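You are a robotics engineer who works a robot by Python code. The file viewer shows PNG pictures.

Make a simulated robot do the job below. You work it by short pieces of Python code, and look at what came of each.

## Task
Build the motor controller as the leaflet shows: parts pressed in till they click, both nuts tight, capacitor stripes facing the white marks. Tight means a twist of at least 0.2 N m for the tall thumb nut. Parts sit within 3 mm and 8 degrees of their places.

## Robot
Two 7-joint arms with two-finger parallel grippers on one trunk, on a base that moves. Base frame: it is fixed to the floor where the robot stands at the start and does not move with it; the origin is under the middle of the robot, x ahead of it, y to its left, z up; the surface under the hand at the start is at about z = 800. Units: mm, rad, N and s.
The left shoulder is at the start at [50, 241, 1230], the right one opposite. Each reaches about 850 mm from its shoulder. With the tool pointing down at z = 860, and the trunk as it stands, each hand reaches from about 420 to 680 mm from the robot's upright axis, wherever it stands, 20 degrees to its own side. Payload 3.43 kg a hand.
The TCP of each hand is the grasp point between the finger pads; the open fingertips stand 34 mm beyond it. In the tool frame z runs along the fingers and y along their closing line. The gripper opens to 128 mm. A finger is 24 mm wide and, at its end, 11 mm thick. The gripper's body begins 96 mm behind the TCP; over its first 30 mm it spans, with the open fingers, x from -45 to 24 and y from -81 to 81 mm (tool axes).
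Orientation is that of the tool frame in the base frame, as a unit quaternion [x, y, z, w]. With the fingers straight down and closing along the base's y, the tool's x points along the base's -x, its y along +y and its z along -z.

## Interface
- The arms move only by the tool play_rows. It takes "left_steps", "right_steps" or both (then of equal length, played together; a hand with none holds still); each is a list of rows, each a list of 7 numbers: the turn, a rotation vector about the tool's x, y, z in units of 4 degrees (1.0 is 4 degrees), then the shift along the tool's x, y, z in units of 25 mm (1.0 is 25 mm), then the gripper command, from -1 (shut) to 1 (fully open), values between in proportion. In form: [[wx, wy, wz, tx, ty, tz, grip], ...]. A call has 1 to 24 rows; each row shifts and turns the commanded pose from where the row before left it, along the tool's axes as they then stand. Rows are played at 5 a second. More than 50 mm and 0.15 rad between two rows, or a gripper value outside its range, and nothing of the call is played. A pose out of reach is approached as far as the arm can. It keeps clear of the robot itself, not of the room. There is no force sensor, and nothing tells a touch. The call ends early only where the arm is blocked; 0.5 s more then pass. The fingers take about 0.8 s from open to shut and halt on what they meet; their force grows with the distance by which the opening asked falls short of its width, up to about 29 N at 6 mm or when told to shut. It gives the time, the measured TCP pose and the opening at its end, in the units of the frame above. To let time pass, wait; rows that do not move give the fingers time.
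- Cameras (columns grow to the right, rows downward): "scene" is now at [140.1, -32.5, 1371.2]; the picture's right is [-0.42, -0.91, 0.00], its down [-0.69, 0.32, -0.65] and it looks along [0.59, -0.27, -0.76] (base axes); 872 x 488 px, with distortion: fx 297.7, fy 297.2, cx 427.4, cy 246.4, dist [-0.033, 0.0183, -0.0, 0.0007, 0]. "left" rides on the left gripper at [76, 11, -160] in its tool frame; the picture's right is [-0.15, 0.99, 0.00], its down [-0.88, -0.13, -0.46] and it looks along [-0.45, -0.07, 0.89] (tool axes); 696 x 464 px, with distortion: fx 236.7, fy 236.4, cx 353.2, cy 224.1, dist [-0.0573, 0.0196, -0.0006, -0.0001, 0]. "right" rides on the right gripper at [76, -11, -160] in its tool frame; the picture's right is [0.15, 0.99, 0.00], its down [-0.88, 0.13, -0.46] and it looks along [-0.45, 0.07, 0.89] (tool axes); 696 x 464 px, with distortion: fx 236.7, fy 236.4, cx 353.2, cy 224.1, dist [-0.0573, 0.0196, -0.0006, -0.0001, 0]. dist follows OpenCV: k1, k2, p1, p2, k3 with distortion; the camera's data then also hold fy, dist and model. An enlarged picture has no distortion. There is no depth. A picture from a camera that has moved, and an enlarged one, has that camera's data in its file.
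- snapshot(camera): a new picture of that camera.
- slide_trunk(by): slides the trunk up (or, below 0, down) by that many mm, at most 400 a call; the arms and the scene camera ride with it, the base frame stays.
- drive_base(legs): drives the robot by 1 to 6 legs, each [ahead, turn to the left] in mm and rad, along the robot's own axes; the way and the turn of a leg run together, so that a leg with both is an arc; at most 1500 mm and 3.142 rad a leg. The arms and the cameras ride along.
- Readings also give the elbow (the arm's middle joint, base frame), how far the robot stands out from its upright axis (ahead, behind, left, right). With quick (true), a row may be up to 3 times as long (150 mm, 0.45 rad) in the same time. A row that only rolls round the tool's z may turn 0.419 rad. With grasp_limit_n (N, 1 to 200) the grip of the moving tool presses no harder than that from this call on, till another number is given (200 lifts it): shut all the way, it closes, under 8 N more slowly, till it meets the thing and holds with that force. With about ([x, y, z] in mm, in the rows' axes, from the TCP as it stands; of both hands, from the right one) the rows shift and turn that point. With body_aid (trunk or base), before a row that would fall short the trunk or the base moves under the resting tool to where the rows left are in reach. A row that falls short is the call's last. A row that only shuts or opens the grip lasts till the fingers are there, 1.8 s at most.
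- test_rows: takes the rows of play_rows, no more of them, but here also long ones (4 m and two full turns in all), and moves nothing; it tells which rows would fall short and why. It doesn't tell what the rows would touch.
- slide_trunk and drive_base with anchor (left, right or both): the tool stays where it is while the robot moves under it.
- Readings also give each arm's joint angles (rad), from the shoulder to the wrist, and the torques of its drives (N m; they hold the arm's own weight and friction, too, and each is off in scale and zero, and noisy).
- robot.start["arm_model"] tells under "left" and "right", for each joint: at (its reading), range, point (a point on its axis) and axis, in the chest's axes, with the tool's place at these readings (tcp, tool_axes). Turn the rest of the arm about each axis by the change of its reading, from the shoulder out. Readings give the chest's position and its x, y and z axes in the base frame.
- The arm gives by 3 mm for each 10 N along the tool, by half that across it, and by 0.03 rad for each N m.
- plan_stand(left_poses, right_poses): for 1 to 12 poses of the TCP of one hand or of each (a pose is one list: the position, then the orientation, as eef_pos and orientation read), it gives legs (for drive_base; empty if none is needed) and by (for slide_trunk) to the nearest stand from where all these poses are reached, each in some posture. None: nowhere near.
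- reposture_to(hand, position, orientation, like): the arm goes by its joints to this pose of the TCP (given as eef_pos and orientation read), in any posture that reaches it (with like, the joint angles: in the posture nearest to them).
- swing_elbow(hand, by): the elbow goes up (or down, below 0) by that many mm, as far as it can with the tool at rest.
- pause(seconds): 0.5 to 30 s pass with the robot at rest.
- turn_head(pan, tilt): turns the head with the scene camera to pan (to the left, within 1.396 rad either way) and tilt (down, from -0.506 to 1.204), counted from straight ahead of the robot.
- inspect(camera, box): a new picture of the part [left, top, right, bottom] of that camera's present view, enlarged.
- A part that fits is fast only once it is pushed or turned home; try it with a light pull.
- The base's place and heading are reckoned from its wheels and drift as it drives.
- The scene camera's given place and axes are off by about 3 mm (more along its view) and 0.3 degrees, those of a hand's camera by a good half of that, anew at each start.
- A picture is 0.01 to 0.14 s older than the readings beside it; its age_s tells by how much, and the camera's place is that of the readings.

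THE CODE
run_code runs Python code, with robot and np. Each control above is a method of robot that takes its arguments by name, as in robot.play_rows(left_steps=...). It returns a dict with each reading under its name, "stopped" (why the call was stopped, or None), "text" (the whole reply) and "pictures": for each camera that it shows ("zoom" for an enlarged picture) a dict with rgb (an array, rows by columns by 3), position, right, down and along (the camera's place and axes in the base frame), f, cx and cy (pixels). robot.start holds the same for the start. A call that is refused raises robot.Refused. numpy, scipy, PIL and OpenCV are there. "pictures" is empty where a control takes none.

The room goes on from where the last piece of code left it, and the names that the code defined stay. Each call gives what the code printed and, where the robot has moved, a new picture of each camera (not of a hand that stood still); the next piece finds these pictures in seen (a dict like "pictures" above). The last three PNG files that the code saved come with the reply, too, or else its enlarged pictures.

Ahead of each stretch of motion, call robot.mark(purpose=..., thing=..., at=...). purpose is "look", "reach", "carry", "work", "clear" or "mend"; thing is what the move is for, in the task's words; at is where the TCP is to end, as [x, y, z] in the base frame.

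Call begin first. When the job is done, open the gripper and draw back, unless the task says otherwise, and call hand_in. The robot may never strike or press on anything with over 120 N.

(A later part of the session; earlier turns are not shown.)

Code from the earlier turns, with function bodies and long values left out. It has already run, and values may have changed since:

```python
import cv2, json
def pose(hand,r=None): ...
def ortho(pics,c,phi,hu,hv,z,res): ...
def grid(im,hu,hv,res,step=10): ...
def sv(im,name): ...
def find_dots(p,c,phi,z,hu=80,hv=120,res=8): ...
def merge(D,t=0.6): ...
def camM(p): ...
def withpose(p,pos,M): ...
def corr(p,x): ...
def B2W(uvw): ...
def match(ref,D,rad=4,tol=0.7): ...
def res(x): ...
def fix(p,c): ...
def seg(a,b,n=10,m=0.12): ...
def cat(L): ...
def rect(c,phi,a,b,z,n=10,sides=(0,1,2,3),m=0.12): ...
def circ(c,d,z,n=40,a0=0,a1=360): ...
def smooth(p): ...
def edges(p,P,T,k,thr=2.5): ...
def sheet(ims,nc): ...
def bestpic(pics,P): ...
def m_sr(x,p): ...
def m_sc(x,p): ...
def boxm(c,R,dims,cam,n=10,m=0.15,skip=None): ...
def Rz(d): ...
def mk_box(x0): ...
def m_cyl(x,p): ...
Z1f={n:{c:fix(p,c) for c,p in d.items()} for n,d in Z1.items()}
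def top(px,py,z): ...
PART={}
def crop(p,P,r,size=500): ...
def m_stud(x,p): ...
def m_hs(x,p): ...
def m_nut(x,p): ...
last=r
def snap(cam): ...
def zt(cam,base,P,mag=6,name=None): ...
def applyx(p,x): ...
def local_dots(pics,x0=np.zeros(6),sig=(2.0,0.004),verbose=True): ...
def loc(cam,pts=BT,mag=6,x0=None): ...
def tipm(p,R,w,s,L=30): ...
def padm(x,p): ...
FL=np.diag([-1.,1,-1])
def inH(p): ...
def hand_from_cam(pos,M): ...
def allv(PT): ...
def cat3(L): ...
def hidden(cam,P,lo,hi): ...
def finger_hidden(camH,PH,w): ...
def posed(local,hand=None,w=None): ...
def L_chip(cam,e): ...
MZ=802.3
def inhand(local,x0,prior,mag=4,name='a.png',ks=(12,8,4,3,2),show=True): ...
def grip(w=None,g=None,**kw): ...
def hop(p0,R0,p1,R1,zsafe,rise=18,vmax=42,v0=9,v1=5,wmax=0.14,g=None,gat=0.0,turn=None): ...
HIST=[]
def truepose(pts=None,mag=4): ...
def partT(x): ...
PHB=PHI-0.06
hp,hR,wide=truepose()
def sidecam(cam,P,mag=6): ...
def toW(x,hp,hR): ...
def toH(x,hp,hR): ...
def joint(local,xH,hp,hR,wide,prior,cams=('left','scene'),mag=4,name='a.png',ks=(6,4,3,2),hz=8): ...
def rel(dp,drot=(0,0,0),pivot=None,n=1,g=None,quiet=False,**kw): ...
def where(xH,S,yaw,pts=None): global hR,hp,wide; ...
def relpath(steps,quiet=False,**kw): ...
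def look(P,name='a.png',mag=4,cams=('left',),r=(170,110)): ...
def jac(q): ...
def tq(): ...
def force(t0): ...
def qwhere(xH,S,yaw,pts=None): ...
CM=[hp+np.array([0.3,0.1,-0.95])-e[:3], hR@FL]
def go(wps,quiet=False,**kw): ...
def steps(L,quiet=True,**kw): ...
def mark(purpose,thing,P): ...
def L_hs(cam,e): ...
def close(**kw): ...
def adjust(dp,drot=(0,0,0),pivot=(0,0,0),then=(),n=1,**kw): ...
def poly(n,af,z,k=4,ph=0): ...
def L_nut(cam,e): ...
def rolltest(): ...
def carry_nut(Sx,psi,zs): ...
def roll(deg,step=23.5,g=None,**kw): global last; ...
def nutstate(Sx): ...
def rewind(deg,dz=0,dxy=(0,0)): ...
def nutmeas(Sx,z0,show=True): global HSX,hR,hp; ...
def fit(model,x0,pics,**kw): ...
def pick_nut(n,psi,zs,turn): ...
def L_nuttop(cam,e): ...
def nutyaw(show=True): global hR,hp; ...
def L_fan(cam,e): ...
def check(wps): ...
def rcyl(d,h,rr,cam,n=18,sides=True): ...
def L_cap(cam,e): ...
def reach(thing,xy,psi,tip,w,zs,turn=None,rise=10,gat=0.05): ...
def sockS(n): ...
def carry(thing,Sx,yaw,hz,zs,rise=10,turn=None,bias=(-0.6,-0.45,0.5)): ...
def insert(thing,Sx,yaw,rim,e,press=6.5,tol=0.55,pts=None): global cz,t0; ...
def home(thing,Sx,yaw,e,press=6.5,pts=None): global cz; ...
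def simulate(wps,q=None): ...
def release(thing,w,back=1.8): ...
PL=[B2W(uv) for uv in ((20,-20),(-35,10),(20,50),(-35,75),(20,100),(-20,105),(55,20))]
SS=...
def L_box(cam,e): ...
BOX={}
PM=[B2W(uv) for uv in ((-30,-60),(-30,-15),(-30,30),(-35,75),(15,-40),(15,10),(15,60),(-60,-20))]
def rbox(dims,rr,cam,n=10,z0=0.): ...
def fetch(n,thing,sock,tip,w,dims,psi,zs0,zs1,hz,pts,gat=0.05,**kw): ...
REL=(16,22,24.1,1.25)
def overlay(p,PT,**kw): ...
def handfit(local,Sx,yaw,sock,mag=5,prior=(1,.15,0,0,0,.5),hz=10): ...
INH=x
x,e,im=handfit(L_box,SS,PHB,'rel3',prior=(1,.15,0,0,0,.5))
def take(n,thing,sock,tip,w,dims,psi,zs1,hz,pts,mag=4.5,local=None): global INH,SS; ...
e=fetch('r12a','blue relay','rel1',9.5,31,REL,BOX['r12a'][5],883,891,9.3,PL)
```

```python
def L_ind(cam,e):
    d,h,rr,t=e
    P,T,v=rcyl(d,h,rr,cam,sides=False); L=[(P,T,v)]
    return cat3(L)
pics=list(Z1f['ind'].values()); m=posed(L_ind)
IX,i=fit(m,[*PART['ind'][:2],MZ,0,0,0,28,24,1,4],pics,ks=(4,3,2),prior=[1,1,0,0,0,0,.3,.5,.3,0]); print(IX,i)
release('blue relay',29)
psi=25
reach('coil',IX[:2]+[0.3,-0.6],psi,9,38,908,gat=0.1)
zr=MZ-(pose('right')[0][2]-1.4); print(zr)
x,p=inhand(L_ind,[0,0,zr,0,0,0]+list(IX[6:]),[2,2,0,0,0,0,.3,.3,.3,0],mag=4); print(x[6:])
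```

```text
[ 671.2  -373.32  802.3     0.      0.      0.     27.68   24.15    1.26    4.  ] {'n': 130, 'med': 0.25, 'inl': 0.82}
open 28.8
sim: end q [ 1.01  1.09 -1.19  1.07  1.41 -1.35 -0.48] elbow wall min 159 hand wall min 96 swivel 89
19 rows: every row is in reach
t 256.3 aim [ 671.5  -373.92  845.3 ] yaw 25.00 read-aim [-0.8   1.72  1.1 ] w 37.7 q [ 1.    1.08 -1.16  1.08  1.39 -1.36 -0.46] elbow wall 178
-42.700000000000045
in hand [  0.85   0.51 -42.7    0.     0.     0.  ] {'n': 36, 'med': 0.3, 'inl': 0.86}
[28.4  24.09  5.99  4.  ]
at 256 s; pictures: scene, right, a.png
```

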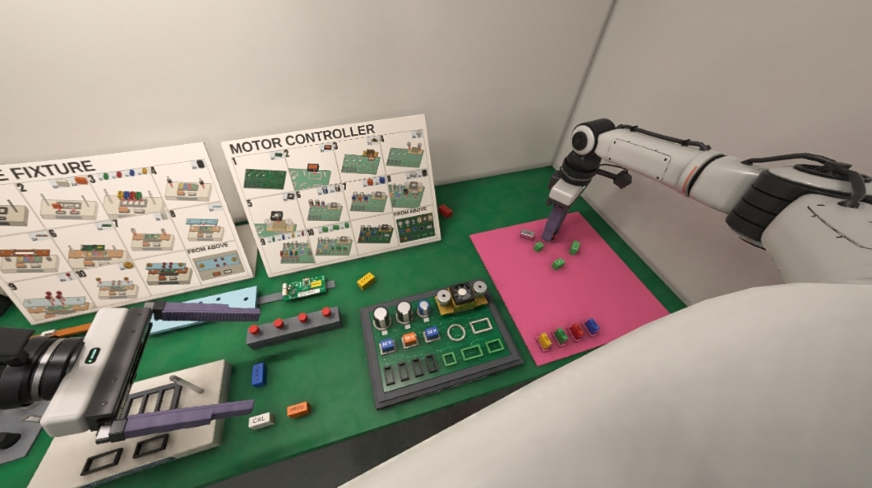

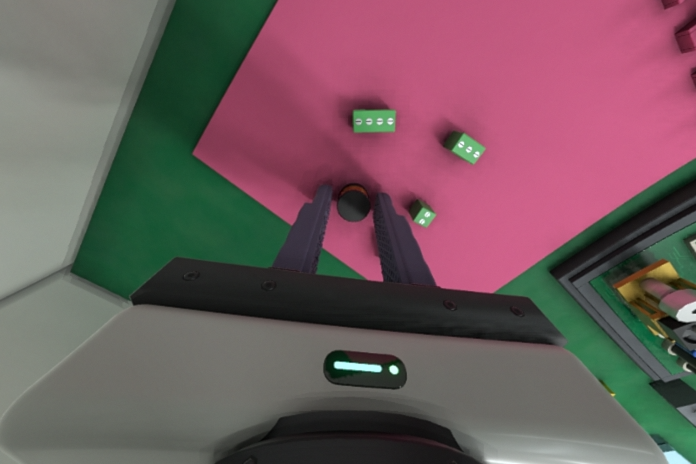

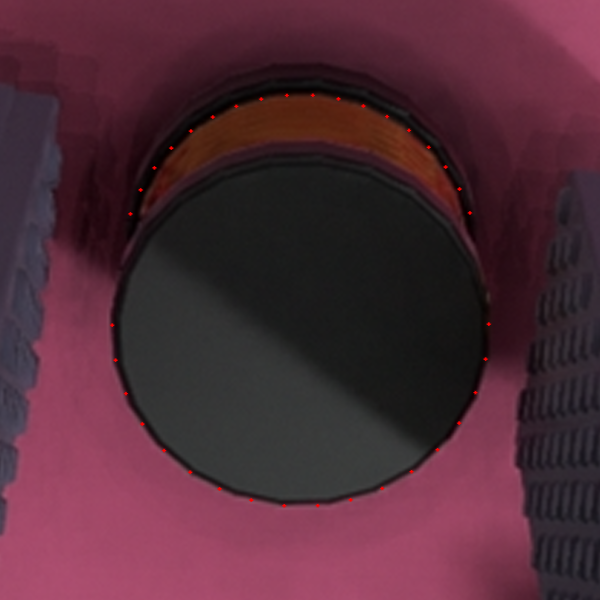

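```python
IE=[28,24,1.2,4]
x,p=inhand(L_ind,[-0.6,0.5,-42.7,0,0,0]+IE,[2,2,0,0,0,0,0,0,0,0],mag=4,ks=(5,3,2),name='b.png')
close()
INH,p=inhand(L_ind,[x[0],0,-42.7,0,0,0]+IE,[1,.2,0,0,0,0,0,0,0,0],mag=4,ks=(4,3,2),show=False)
INH[5]=PHB-81.7
SS=sockS('ind')
carry('coil',SS,PHB,8.3,917,rise=8,bias=(-0.5,-0.6,0.3))
PI=[B2W(uv) for uv in ((-35,-70),(-30,-15),(15,-40),(15,10),(-35,40),(-60,-20),(15,-80))]
e=where(INH,SS,PHB,PI)
xw,pics=joint(L_ind,INH,hp,hR,wide,[1,1,1,.7,.7,0],cams=('left','scene'),mag=4,hz=12,ks=(4,3,2)); print(xw[:3]-SS,xw[3:5])
```

```text
in hand [ -0.74   0.35 -42.7    0.     0.     0.  ] {'n': 36, 'med': 0.32, 'inl': 0.89}
grip 26.3
in hand [ -0.48  -0.02 -42.7    0.     0.     0.  ] {'n': 27, 'med': 0.29, 'inl': 0.93}
sim: end q [ 0.97  0.88 -1.35  2.18  1.12 -1.58 -0.17] elbow wall min 150 hand wall min 96 swivel 78
16 rows: every row is in reach
t 260.6 aim [530.82 -21.46 870.8 ] yaw 81.70 read-aim [-1.42  2.66 -1.3 ] w 26.3 q [ 0.99  0.87 -1.37  2.17  1.13 -1.57 -0.16] elbow wall 224
dots 25 true-read [ 2.62 -1.23 -0.43] [ 0.07 -0.08  0.23] | true-given cam [ 0.86 -1.4   0.12] [ 0.06 -0.19 -0.07]
part-socket [0.58 0.84 6.87 0.01 0.16 0.09]
joint [531.82 -20.62 826.58   1.25  -1.    -8.27] {'n': 66, 'med': 0.29, 'inl': 0.79} inH [ -0.61  -0.01 -42.49  -0.98  -1.39 -90.07]
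[0.55 0.71 7.08] [ 1.25 -1.  ]
at 261 s; pictures: scene, right, b.png, a.png
```

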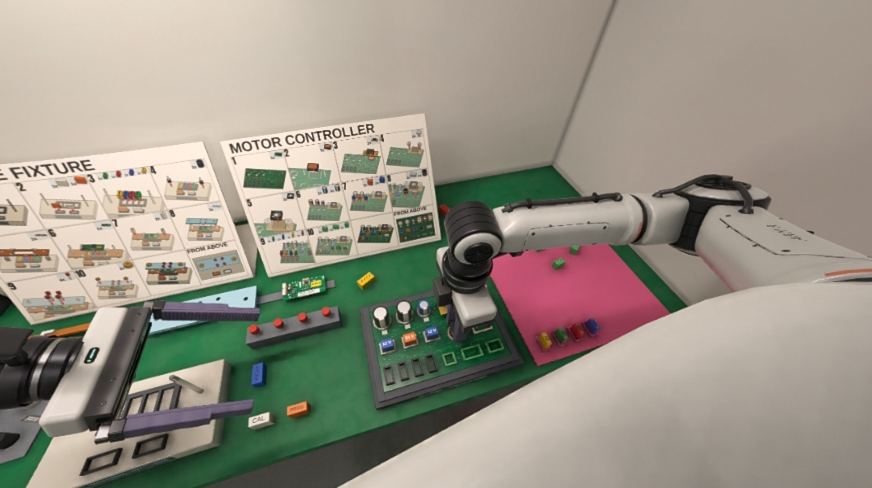

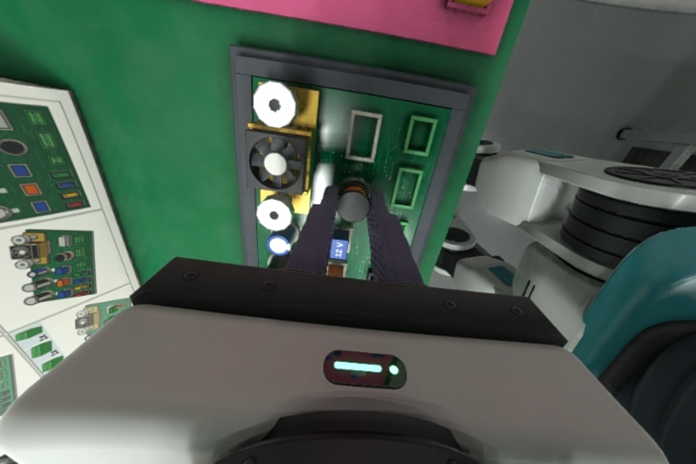

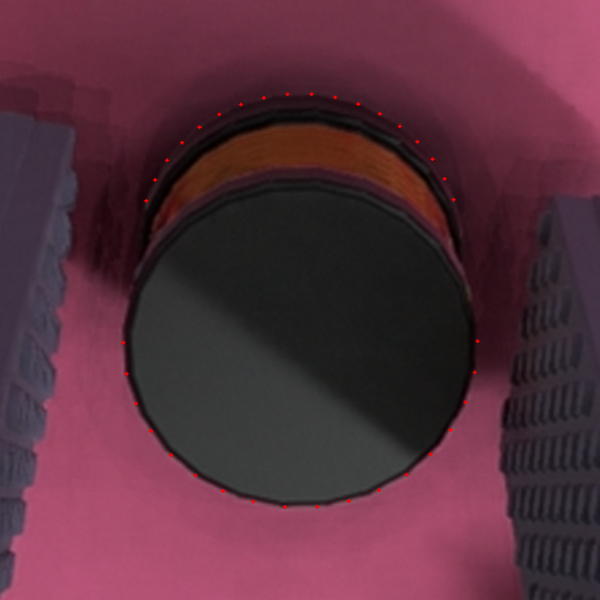

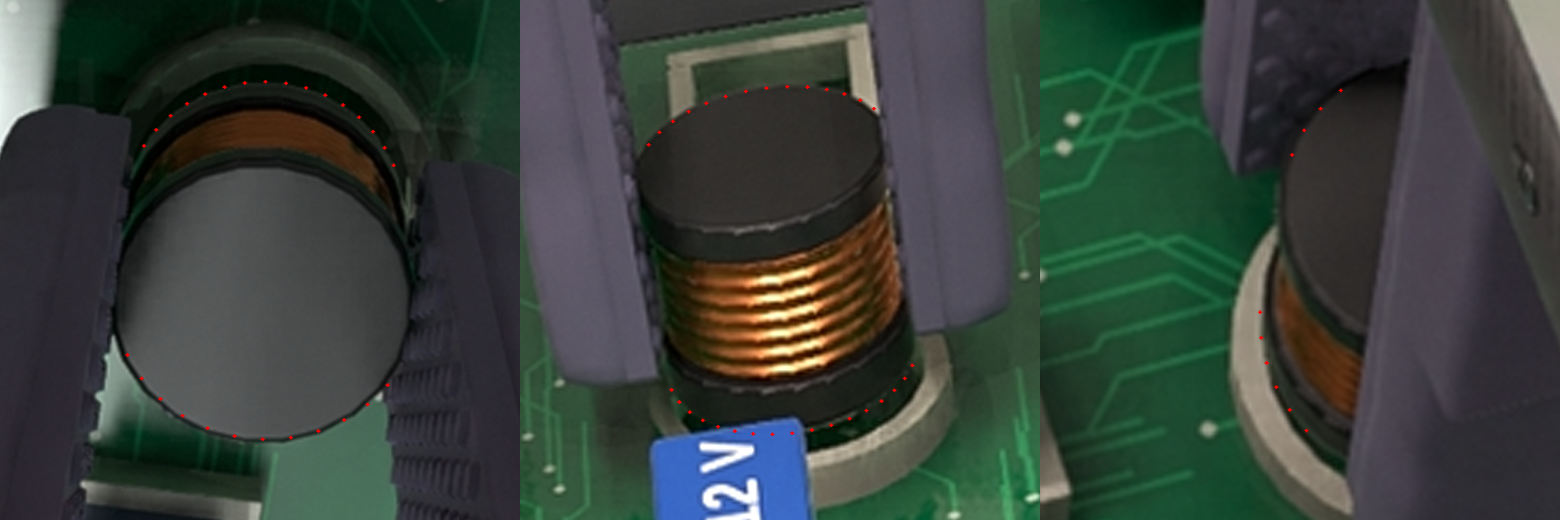

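```python
INH[:3]=[-0.58,-0.02,-42.55]; e=qwhere(INH,SS,PHB,PI); print(e)
ok=insert('coil',SS,PHB,5,e,pts=PI)
look(SS+[0,0,12],cams=('left',),r=(170,110))
```

```text
[0.57 0.74 7.03 0.   0.17 0.09]
over 6.3 [ 0.04 -0.    6.63  0.04  0.13  0.07]
in   2.4 [ 0.18 -0.11  2.57  0.04  0.17  0.06] [-0.02  0.05 -0.05]
home -6.5 [ 0.01  0.22 -0.04 -0.02 -0.09  0.06] [  1.68   0.72 -15.61]
pull 2.0 [-0.01  0.25 -0.05  0.04 -0.02  0.  ] [-1.06 -1.86  5.33]
HOLDS
at 263 s; pictures: scene, right, a.png
```

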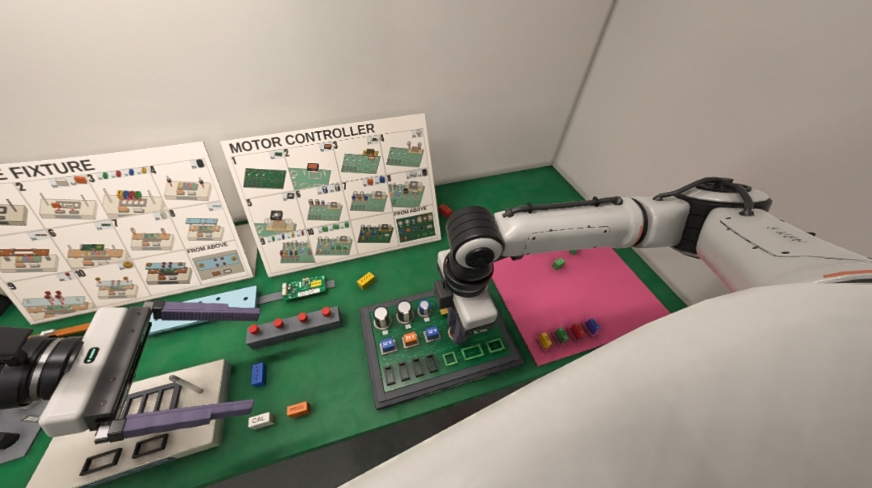

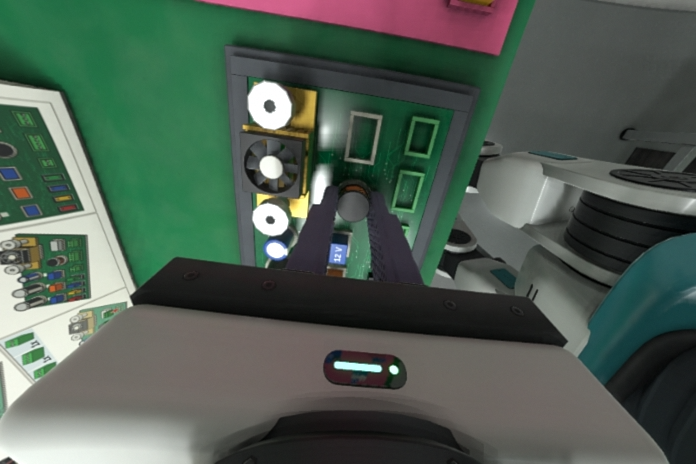

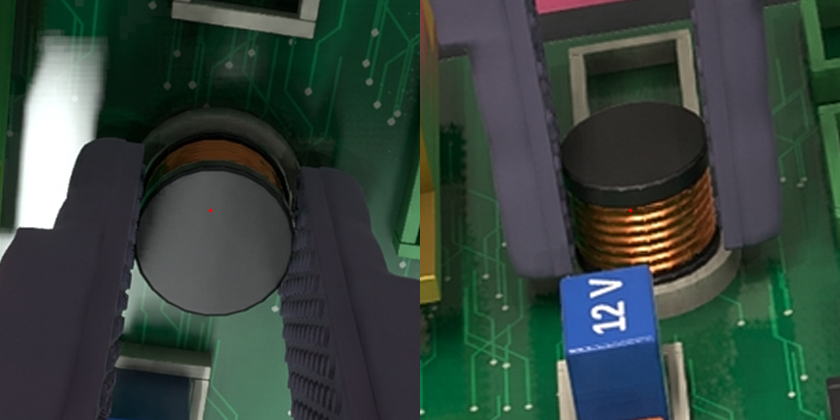

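```python
release('coil',36)
BOX['rf'][5]=-46.7+180; RFD=(18,32,16,0.9)
PR=[B2W(uv) for uv in ((-35,-70),(-35,-20),(15,-40),(-30,30),(-60,-20),(-35,-105))]
e=fetch('rf','RF can','rf',7.8,41,RFD,BOX['rf'][5],908,914,8.3,PR,gat=0.1)
```

```text
open 35.2
sim: end q [ 1.08  1.02 -1.28  1.14  1.39 -1.35 -2.22] elbow wall min 165 hand wall min 163 swivel 89
15 rows: every row is in reach
t 267.9 aim [ 695.62 -317.89  844.1 ] yaw 133.30 read-aim [-1.62  1.99  0.7 ] w 40.5 q [ 1.07  1.01 -1.25  1.13  1.38 -1.36 -2.21] elbow wall 193
in hand [  2.01   0.84 -44.79   0.     0.     0.43] {'n': 65, 'med': 0.13, 'inl': 0.88}
z by reading -41.10, by size -44.79
grip 31.0
in hand [  1.44  -0.1  -41.85   0.     0.     0.  ] {'n': 24, 'med': 0.63, 'inl': 0.5}
sim: end q [ 0.89  1.06 -1.26  2.23  1.13 -1.53  1.27] elbow wall min 156 hand wall min 162 swivel 81
23 rows: every row is in reach
t 274.1 aim [521.99 -73.24 870.15] yaw -8.36 read-aim [-0.29  1.14 -0.65] w 31.0 q [ 0.91  1.04 -1.29  2.21  1.13 -1.52  1.28] elbow wall 188
hand fit [  1.45  -0.1  -41.85   0.     0.    -0.04] {'n': 24, 'med': 0.32, 'inl': 0.75} part-socket [ 1.6   1.48  6.97 -0.41  0.04  0.02]
at 274 s; pictures: scene, right, a.png
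```

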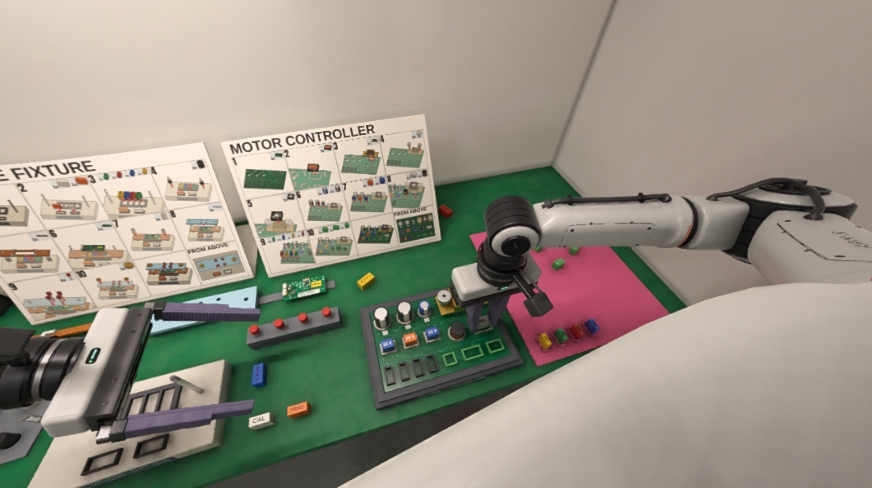

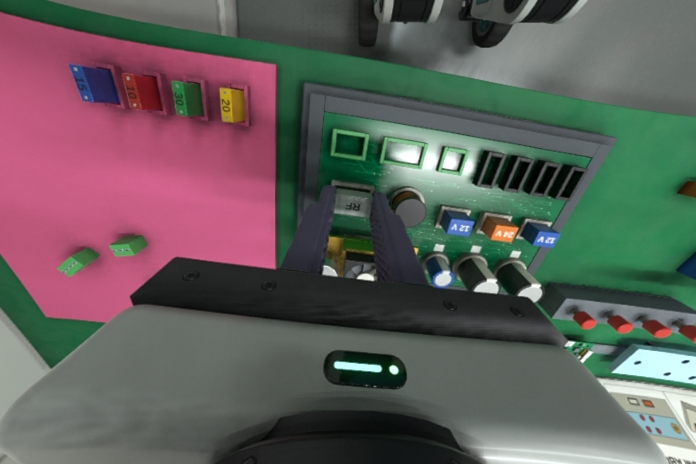

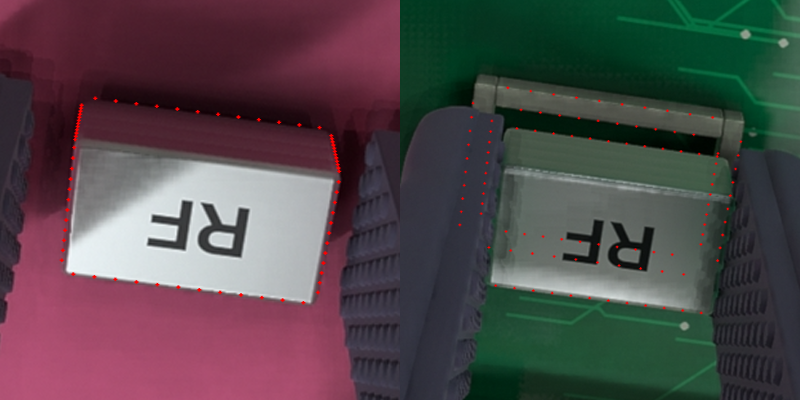

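```python
x,e,im=handfit(L_box,SS,PHB,'rf',mag=6,prior=(1,.1,0,0,0,.1),hz=8)
xw=toW(x,hp,hR); pl_=sidecam('left',xw[:3]+[0,0,8]); m=posed(L_box)
sv(sheet([im,overlay(pl_,cat([m(xw,pl_),tipm(hp,hR@FL,31,1,20)]),size=560)],2),'a.png')
```

```text
hand fit [  1.55  -0.1  -41.85   0.     0.    -0.05] {'n': 24, 'med': 0.43, 'inl': 1.0} part-socket [ 1.7   1.47  6.97 -0.41  0.04  0.  ]
at 274 s; pictures: a.png
```

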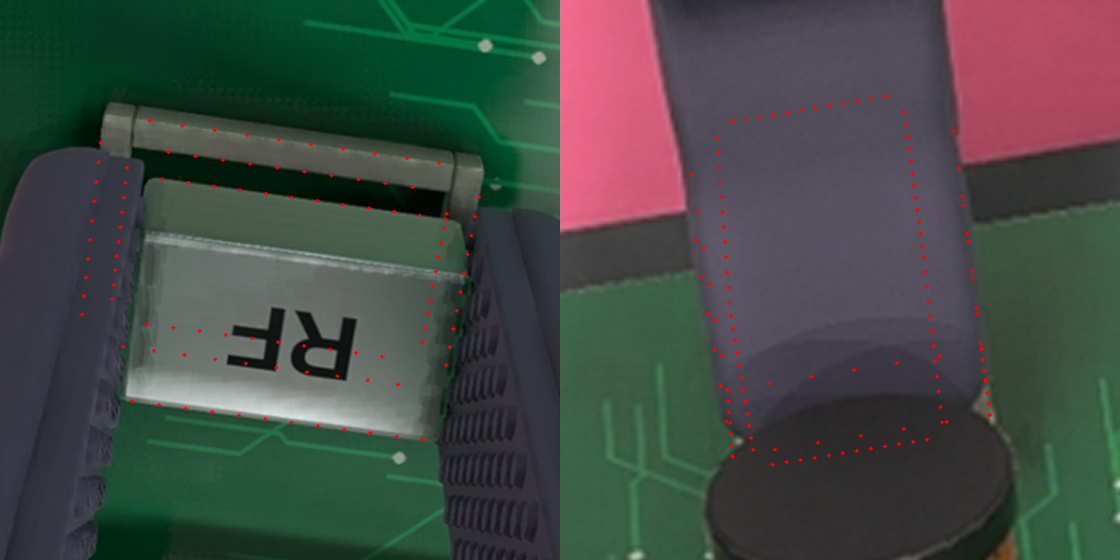

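```python
INH=x
ok=insert('RF can',SS,PHB,5,e,pts=PR)
x,e,im=handfit(L_box,SS,PHB,'rf',mag=5,prior=(.1,.1,0,0,0,.01),hz=8); sv(cv2.resize(im,(400,400)),'a.png')
```

```text
over 6.3 [-0.81 -0.91  6.78  0.18  0.3  -0.06]
over 6.3 [-0.47  0.08  6.6   0.22  0.28 -0.03]
in   2.4 [ 0.41  0.86  3.1   0.23  0.27 -0.03] [ 0.23  0.4  -0.35]
home -6.5 [ 0.62 -0.08 -1.35  0.04 -0.13 -0.03] [  0.81   3.52 -13.3 ]
pull 0.6 [ 0.61 -0.11 -1.35  0.03 -0.08  0.02] [-3.2   0.35  7.14]
HOLDS
hand fit [  1.54  -0.1  -41.85   0.     0.    -0.05] {'n': 15, 'med': 0.26, 'inl': 0.67} part-socket [ 0.6  -0.11 -1.35  0.03 -0.08  0.02]
at 277 s; pictures: scene, right, a.png
```

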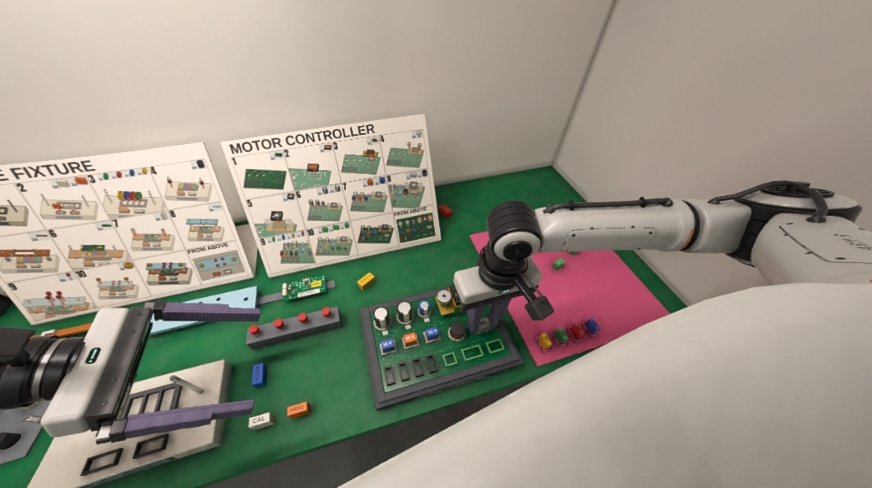

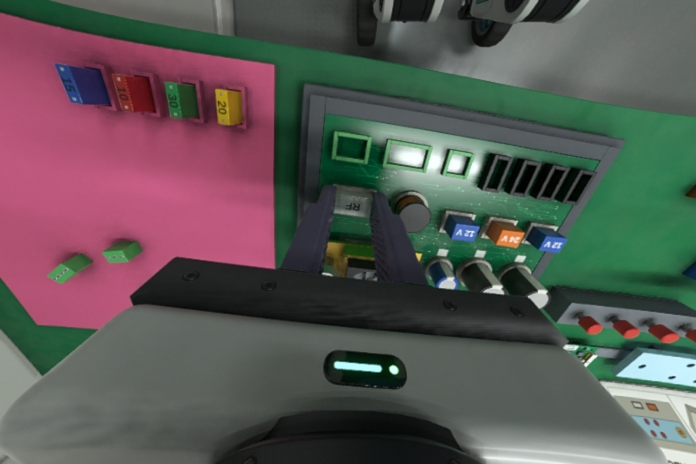

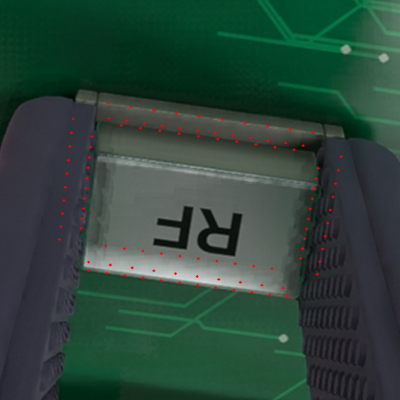

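```python
def take(n,thing,sock,tip,w,dims,psi,zs1,hz,pts,mag=4.5,cams=('left','scene'),zvis=0):
    global INH,SS
    B=BOX[n]; nz=[0]*len(dims)
    def local(cam,e):
        P,T,v=L_box(cam,e); return P,T,v&(P[:,2]>=zvis)
    z=MZ-(pose('right')[0][2]-1.4)+0.3
    x,p=inhand(local,[0,0,z,0,0,B[5]-psi]+list(dims),[2,2,0,0,0,3]+nz,mag=mag,show=False)
    im=overlay(p,posed(local,w=w)(x,p),size=400)
    if abs(x[0])>3 or abs(x[1])>1.9 or abs((x[5]-(B[5]-psi)))>3.5: sv(im,'a.png'); raise SystemError('part not where expected')
    if abs(x[1])>0.7:
        d=(CM[1]@FL)@np.array([0,x[1],0]); steps([(d[0],d[1],0),(0,0,0,-1)]); print('grip',last['right_grip_width'])
    else: close()
    x[1]=-0.1; x[5]=round(x[5]/90)*90
    INH,p=inhand(local,x,[1,.1,0,0,0,0]+nz,mag=mag,show=False,ks=(6,4,3,2))
    SS=sockS(sock)
    carry(thing,SS,PHB,hz,zs1,rise=8,bias=(-0.4,-0.8,0.7))
    e=qwhere(INH,SS,PHB,pts); print('before',e,'dots',HIST[-1]['n'])
    xw,pics=joint(L_box,INH,hp,hR,wide,[1,1,1,.3,.3,.3],cams=cams,mag=mag,hz=dims[2]/2)
    m=posed(L_box,hand=(hp,hR),w=last['right_grip_width'])
    sv(sheet([im]+[overlay(p,m(xw,p),size=400) for p in pics],len(pics)+1),'a.png')
    e=np.r_[xw[:3]-SS,xw[3:5],(xw[5]-PHB+180)%360-180]; print('joint - socket',e)
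    x=toH(xw,hp,hR)
    if np.abs(x[:2]-INH[:2]).max()>1.0 or abs(x[2]-INH[2])>1.6 or abs(x[5]-INH[5])>1.5 or np.abs(x[3:5]).max()>1.5 or np.hypot(e[0],e[1])>2.6: 
        global XJ; XJ=x; raise SystemError('check the part in the hand')
    INH=x; return e
FD=(24,9,28.05,1.0)
for n in ('f20','f30','f10','f15'): BOX[n][5]=-8.4
PF=[B2W(uv) for uv in ((-35,-60),(-30,-15),(-30,30),(-35,75),(15,-40),(15,10),(15,60),(-60,-20),(15,100))]
release('RF can',39)
e=fetch('f30','green fuse','f4',13.5,33,FD,81.6,884,886,13.3,PF,zvis=10)
```

```text
open 38.8
sim: end q [ 0.79  1.62 -1.43  2.33  1.13 -1.1  -0.61] elbow wall min 113 hand wall min 210 swivel 109
15 rows: every row is in reach
t 281.5 aim [ 440.67 -205.76  849.8 ] yaw 81.60 read-aim [-0.77  2.66  0.7 ] w 32.8 q [ 0.74  1.61 -1.37  2.33  1.13 -1.11 -0.6 ] elbow wall 114
in hand [ -1.03   0.12 -46.5    0.     0.   -89.34] {'n': 60, 'med': 0.27, 'inl': 0.62}
grip 22.9
in hand [ -0.74  -0.1  -46.5    0.     0.   -90.  ] {'n': 12, 'med': 0.14, 'inl': 0.83}
sim: end q [ 0.95  0.65 -1.36  2.23  1.07 -1.71  0.06] elbow wall min 113 hand wall min 210 swivel 69
12 rows: every row is in reach
t 285.2 aim [496.62  48.46 880.  ] yaw 81.64 read-aim [-0.72  2.64 -0.1 ] w 22.9 q [ 0.99  0.65 -1.4   2.22  1.1  -1.68  0.08] elbow wall 281
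before [ 0.59  0.94 12.57  0.25  0.07 -0.13] dots 46
joint [497.95  49.7  831.82   0.7   -0.04  -8.23] {'n': 60, 'med': 0.1, 'inl': 0.95} inH [ -0.44  -0.41 -46.75  -0.05  -0.47 -89.74]
joint - socket [ 0.94  1.19 12.32  0.7  -0.04  0.13]
at 285 s; pictures: scene, right, a.png
```

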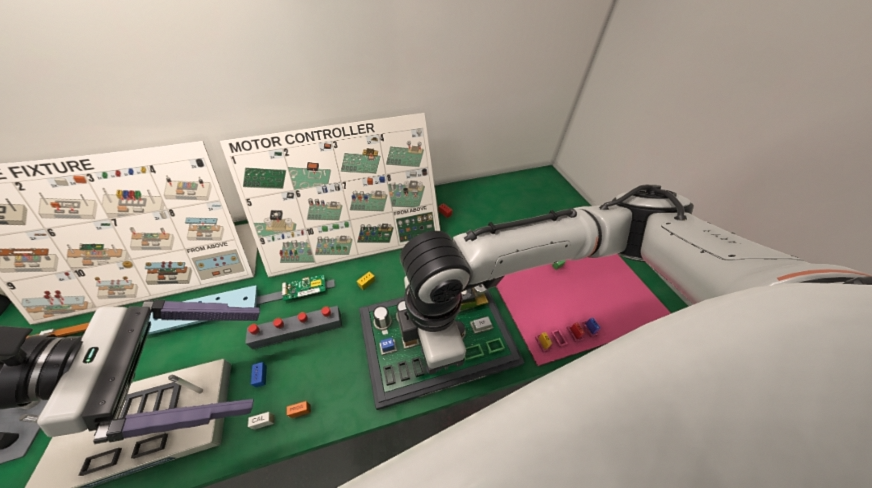

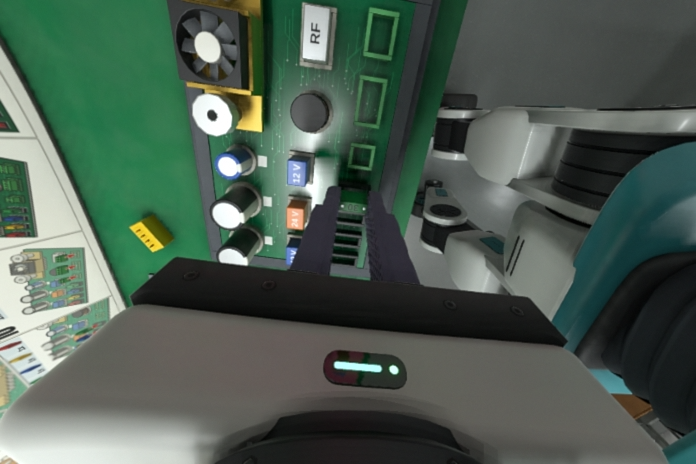

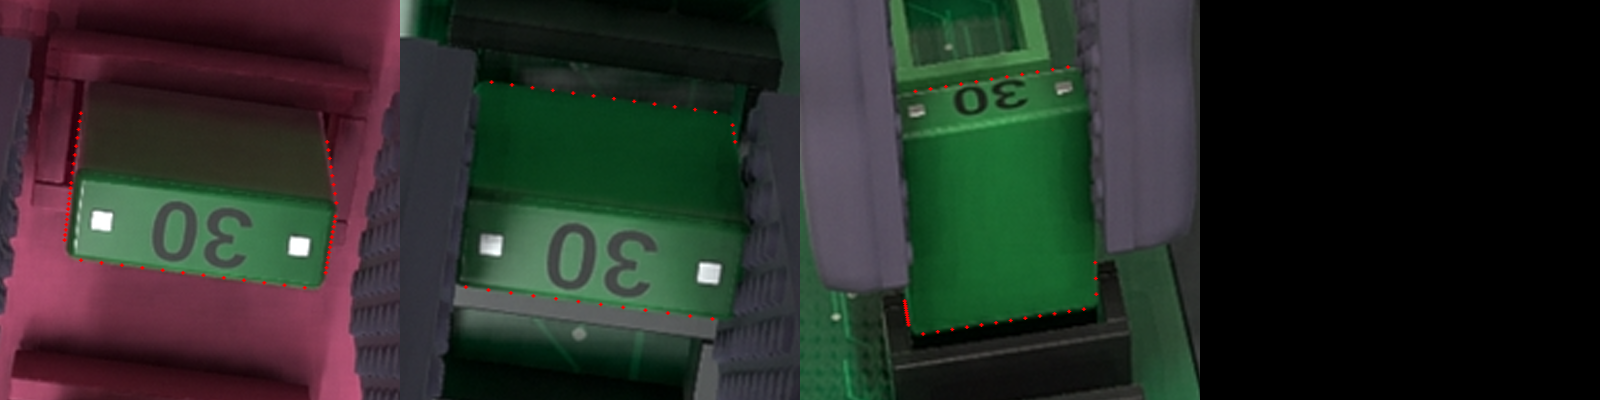

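```python
INH[1]=-0.25; e=qwhere(INH,SS,PHB,PF); print(e)
ok=insert('green fuse',SS,PHB,10,e,pts=PF)
if ok:
    release('green fuse',31)
    e=fetch('f15','blue fuse','f3',13.5,33,FD,81.6,886,899,13.3,PF,zvis=10,cams=('left',))
```

```text
[ 0.78  1.21 12.32  0.7  -0.04  0.13]
over 11.3 [-0.3  -0.3  10.83 -0.2  -0.1   0.13]
in   8.2 [ 0.18  0.04  8.27 -0.24 -0.19  0.15] [ 0.06  0.38 -1.72]
home -6.5 [ 0.21 -0.03 -0.15 -0.28 -0.22  0.18] [  2.39   2.29 -15.86]
pull 1.9 [ 0.18 -0.04  0.01 -0.19 -0.08  0.16] [-0.82 -1.42  7.61]
HOLDS
open 30.9
sim: end q [ 0.85  1.79 -1.51  2.21  1.28 -0.98 -0.91] elbow wall min 113 hand wall min 138 swivel 117
14 rows: every row is in reach
t 292.6 aim [ 430.2  -276.97  849.8 ] yaw 81.60 read-aim [-1.2   3.37  0.3 ] w 32.7 q [ 0.79  1.78 -1.45  2.21  1.28 -0.98 -0.89] elbow wall 112
in hand [ -2.11   0.09 -46.1    0.     0.   -89.59] {'n': 60, 'med': 0.37, 'inl': 0.62}
grip 22.7
in hand [ -2.08  -0.1  -46.1    0.     0.   -90.  ] {'n': 12, 'med': 0.11, 'inl': 1.0}
sim: end q [ 1.    0.56 -1.4   2.18  1.09 -1.72  0.11] elbow wall min 114 hand wall min 138 swivel 69
15 rows: every row is in reach
t 296.8 aim [500.63  75.55 879.6 ] yaw 81.64 read-aim [-0.93  2.75 -1.  ] w 22.7 q [ 1.01  0.55 -1.41  2.16  1.1  -1.71  0.12] elbow wall 308
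before [ 0.26  1.36 13.01  0.25  0.05 -0.03] dots 51
joint [501.17  76.06 831.9    0.6   -0.17  -8.2 ] {'n': 53, 'med': 0.12, 'inl': 1.0} inH [ -1.65  -0.12 -46.71  -0.17  -0.38 -89.81]
joint - socket [ 0.34  1.78 12.4   0.6  -0.17  0.16]
at 297 s; pictures: scene, right, a.png
```

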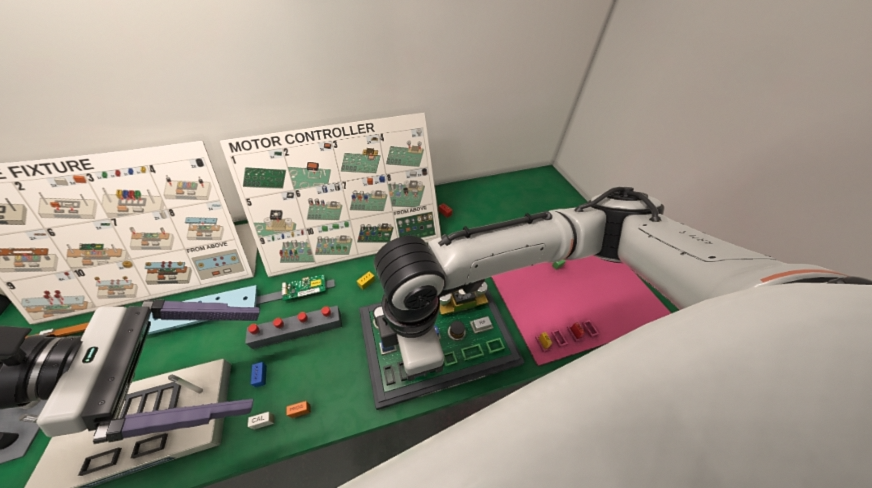

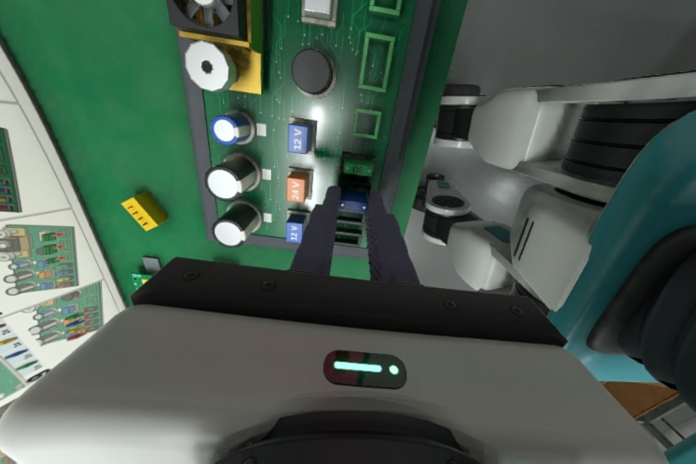

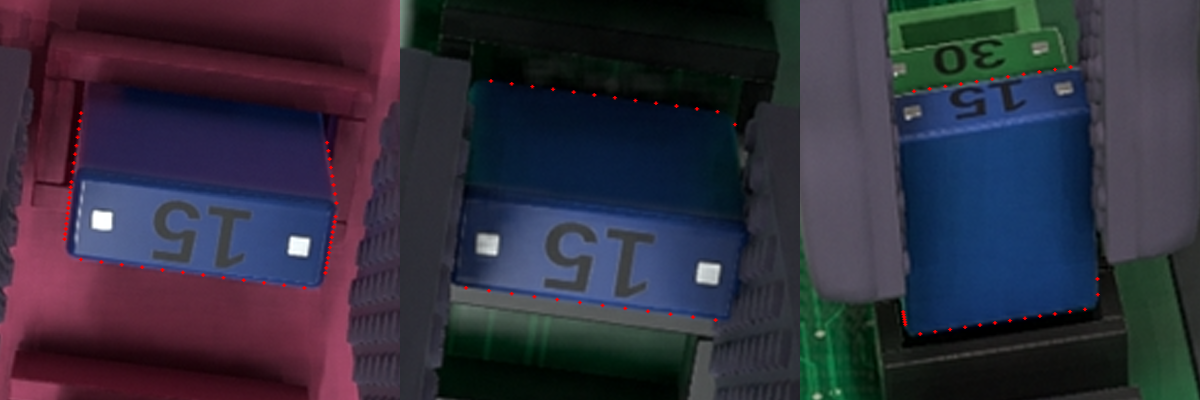

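```python
_carry0=carry
def carry(thing,Sx,yaw,hz,zs,rise=10,turn=None,bias=None): return _carry0(thing,Sx,yaw,hz,zs,rise=rise,turn=turn,bias=BIAS)
BIAS=(-0.8,-2.0,0.9)
def fetch(n,thing,sock,tip,w,dims,psi,zs0,zs1,hz,pts,gat=0.05,**kw):
    reach(thing,BOX[n][:2]+np.array([0.1,-1.3]),psi,tip,w,zs0,gat=gat)
    return take(n,thing,sock,tip,w,dims,psi,zs1,hz,pts,**kw)
ok=insert('blue fuse',SS,PHB,10,e,pts=PF)
if ok:
    release('blue fuse',31)
    e=fetch('f20','yellow fuse','f2',13.5,33,FD,81.6,886,899,13.3,PF,zvis=10,cams=('left',))
```

```text
over 11.3 [ 0.3  -0.37 11.47  0.14  0.02  0.18]
in   7.5 [ 0.03 -0.06  8.17  0.19  0.07 -0.36] [ 0.34 -0.32 -2.22]
home -6.5 [ 0.05 -0.06 -0.33  0.03 -0.09 -0.32] [  2.57   3.45 -20.59]
pull 1.7 [ 0.02 -0.08 -0.17 -0.01 -0.08 -0.3 ] [-0.73 -0.6   2.91]
HOLDS
open 30.8
sim: end q [ 0.84  1.52 -1.44  2.38  1.09 -1.2  -0.48] elbow wall min 116 hand wall min 245 swivel 103
12 rows: every row is in reach
t 304.2 aim [ 445.76 -170.81  849.8 ] yaw 81.60 read-aim [-0.96  2.71  1.5 ] w 33.0 q [ 0.78  1.51 -1.38  2.38  1.09 -1.21 -0.47] elbow wall 121
in hand [ -0.69   0.76 -47.3    0.     0.   -89.76] {'n': 59, 'med': 0.44, 'inl': 0.64}
grip 22.9
in hand [ -0.31  -0.1  -47.3    0.     0.   -90.  ] {'n': 7, 'med': 0.2, 'inl': 0.57}
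sim: end q [ 1.01  0.47 -1.4   2.12  1.09 -1.73  0.14] elbow wall min 116 hand wall min 245 swivel 68
13 rows: every row is in reach
t 308.1 aim [503.83  98.34 881.  ] yaw 81.64 read-aim [0.47 0.66 0.7 ] w 22.9 q [ 1.01  0.48 -1.42  2.11  1.09 -1.72  0.13] elbow wall 332
before [ 1.67 -1.43 13.28  0.11 -0.2   0.  ] dots 49
joint [506.27  97.75 832.32  -1.84   0.05  -8.38] {'n': 55, 'med': 0.17, 'inl': 0.75} inH [ -1.15  -0.14 -47.76  -0.04   1.96 -90.02]
joint - socket [ 1.59 -2.27 12.82 -1.84  0.05 -0.02]
Traceback (most recent call last):
  File "code98", line 11, in <module>
    e=fetch('f20','yellow fuse','f2',13.5,33,FD,81.6,886,899,13.3,PF,zvis=10,cams=('left',))
  File "code98", line 7, in fetch
    return take(n,thing,sock,tip,w,dims,psi,zs1,hz,pts,**kw)
  File "code96", line 25, in take
    global XJ; XJ=x; raise SystemError('check the part in the hand')
                     ^^^^^^^^^^^^^^^^^^^^^^^^^^^^^^^^^^^^^^^^^^^^^^^
SystemError: check the part in the hand
at 308 s; pictures: scene, right, a.png
```

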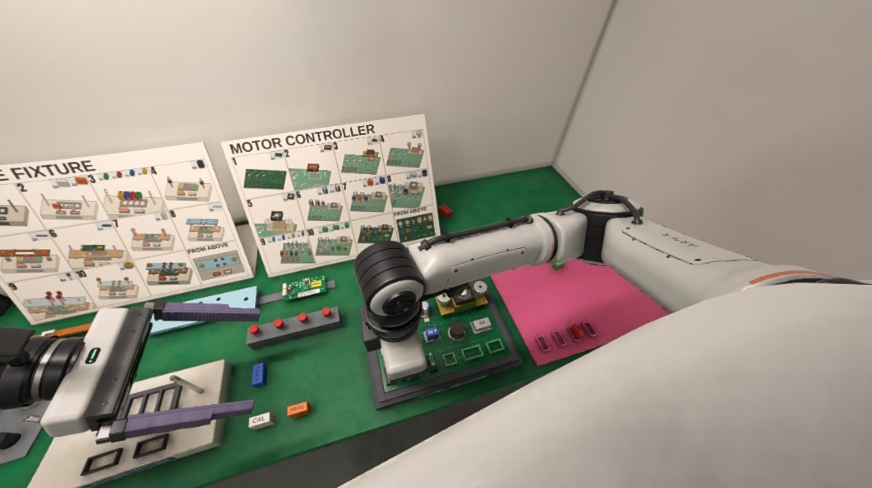

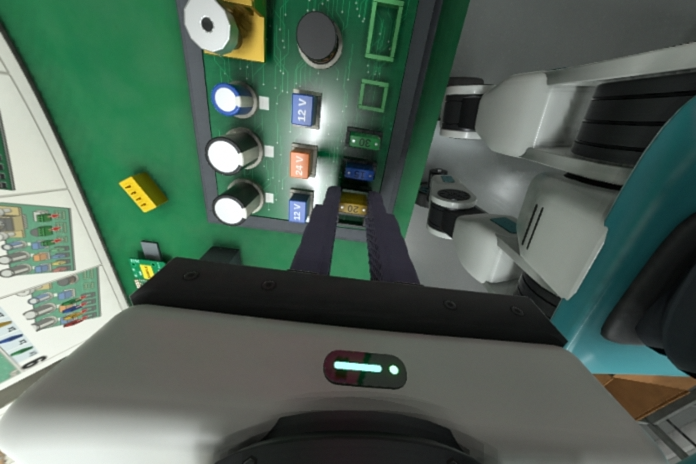

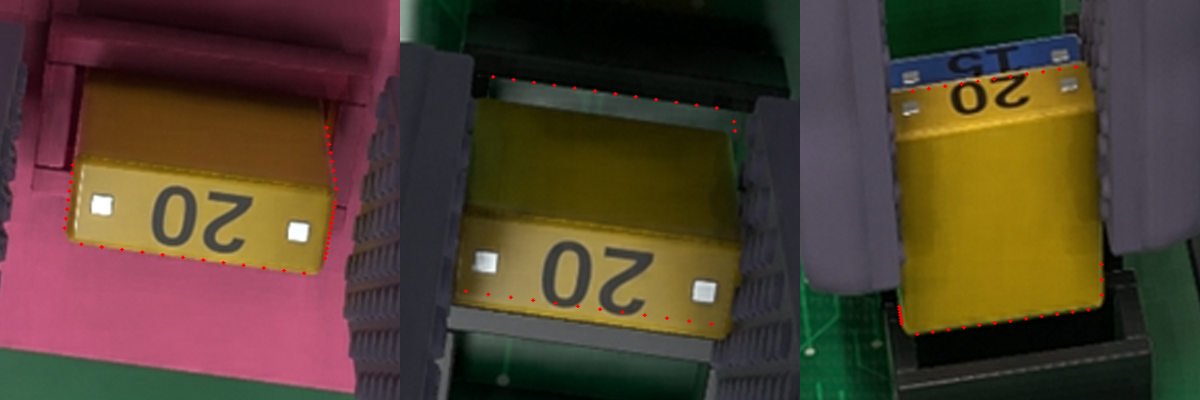

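```python
X0=INH.copy(); X0[0]=1.3; X0[2]=-47.0
xw,pics=joint(L_box,X0,hp,hR,wide,[1,1,1,.7,.7,.3],cams=('left',),mag=4.5,hz=14,ks=(9,6,4,3,2))
e=np.r_[xw[:3]-SS,xw[3:5],(xw[5]-PHB+180)%360-180]; print(e)
```

```text
joint [506.64  99.56 833.6    0.93  -0.18  -8.37] {'n': 62, 'med': 0.06, 'inl': 0.94} inH [  0.69  -0.25 -46.49   0.14  -0.81 -90.02]
[ 1.96 -0.46 14.1   0.93 -0.18 -0.01]
at 308 s; pictures: a.png
```

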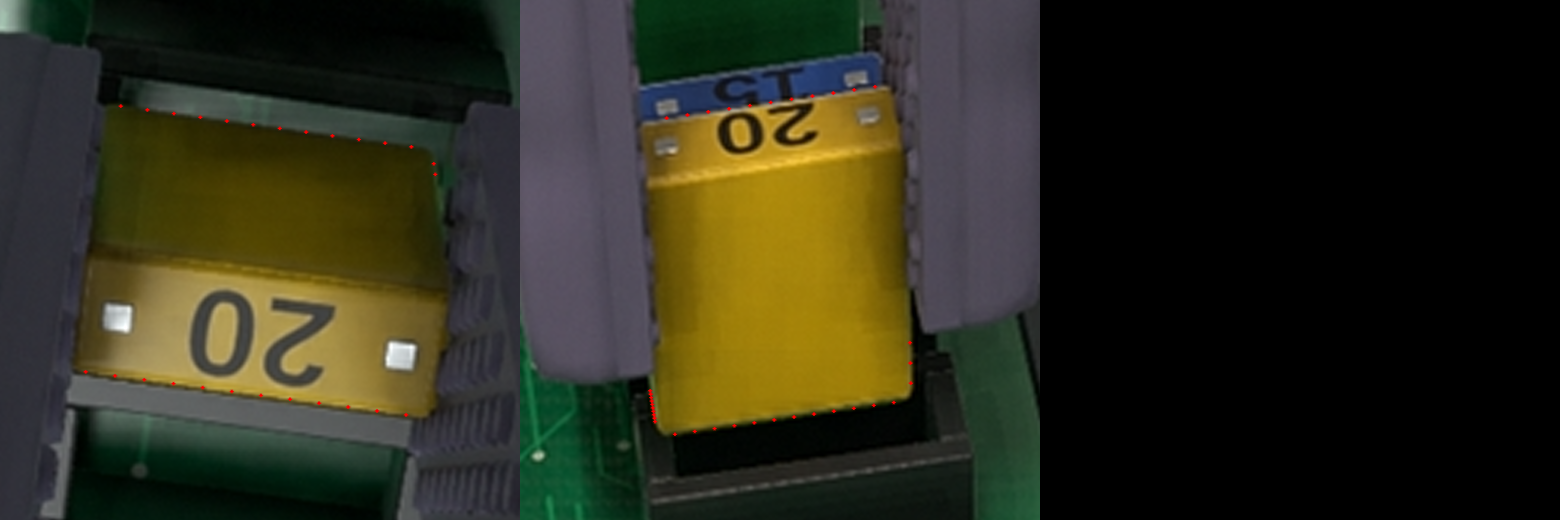

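```python
INH=toH(xw,hp,hR); BIAS=(-0.8,-1.2,0.6)
_joint0=joint
def joint(local,xH,hp,hR,wide,prior,**kw):
    kw.setdefault('ks',(10,6,4,3,2)); return _joint0(local,xH,hp,hR,wide,prior,**kw)
ok=insert('yellow fuse',SS,PHB,10,e,pts=PF)
if ok:
    release('yellow fuse',31)
    e=fetch('f10','red fuse','f1',13.5,33,FD,81.6,886,899,13.3,PF,zvis=10,cams=('left',))
```

```text
over 11.3 [-0.24  0.06 11.05  0.01  0.27  0.04]
in   7.9 [ 0.15  0.03  7.99 -0.02  0.1  -0.08] [-2.01  0.82 -0.79]
home -6.5 [ 0.19 -0.03 -0.23 -0.14 -0.12 -0.08] [ -1.31   5.3  -18.6 ]
pull 1.8 [ 0.16 -0.05 -0.   -0.06  0.14 -0.17] [-3.65  0.27  5.99]
HOLDS
open 30.9
sim: end q [ 0.83  1.71 -1.49  2.27  1.19 -1.03 -0.75] elbow wall min 112 hand wall min 173 swivel 114
14 rows: every row is in reach
t 316.9 aim [ 435.18 -242.11  849.8 ] yaw 81.60 read-aim [0.02 1.21 2.4 ] w 32.9 q [ 0.82  1.7  -1.47  2.27  1.2  -1.04 -0.74] elbow wall 114
in hand [  0.79   0.88 -48.2    0.     0.   -82.58] {'n': 53, 'med': 0.49, 'inl': 0.6}
Traceback (most recent call last):
  File "code100", line 9, in <module>
    e=fetch('f10','red fuse','f1',13.5,33,FD,81.6,886,899,13.3,PF,zvis=10,cams=('left',))
  File "code98", line 7, in fetch
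    return take(n,thing,sock,tip,w,dims,psi,zs1,hz,pts,**kw)
  File "code96", line 10, in take
    if abs(x[0])>3 or abs(x[1])>1.9 or abs((x[5]-(B[5]-psi)))>3.5: sv(im,'a.png'); raise SystemError('part not where expected')
                                                                                   ^^^^^^^^^^^^^^^^^^^^^^^^^^^^^^^^^^^^^^^^^^^^
SystemError: part not where expected
at 317 s; pictures: scene, right, a.png
```

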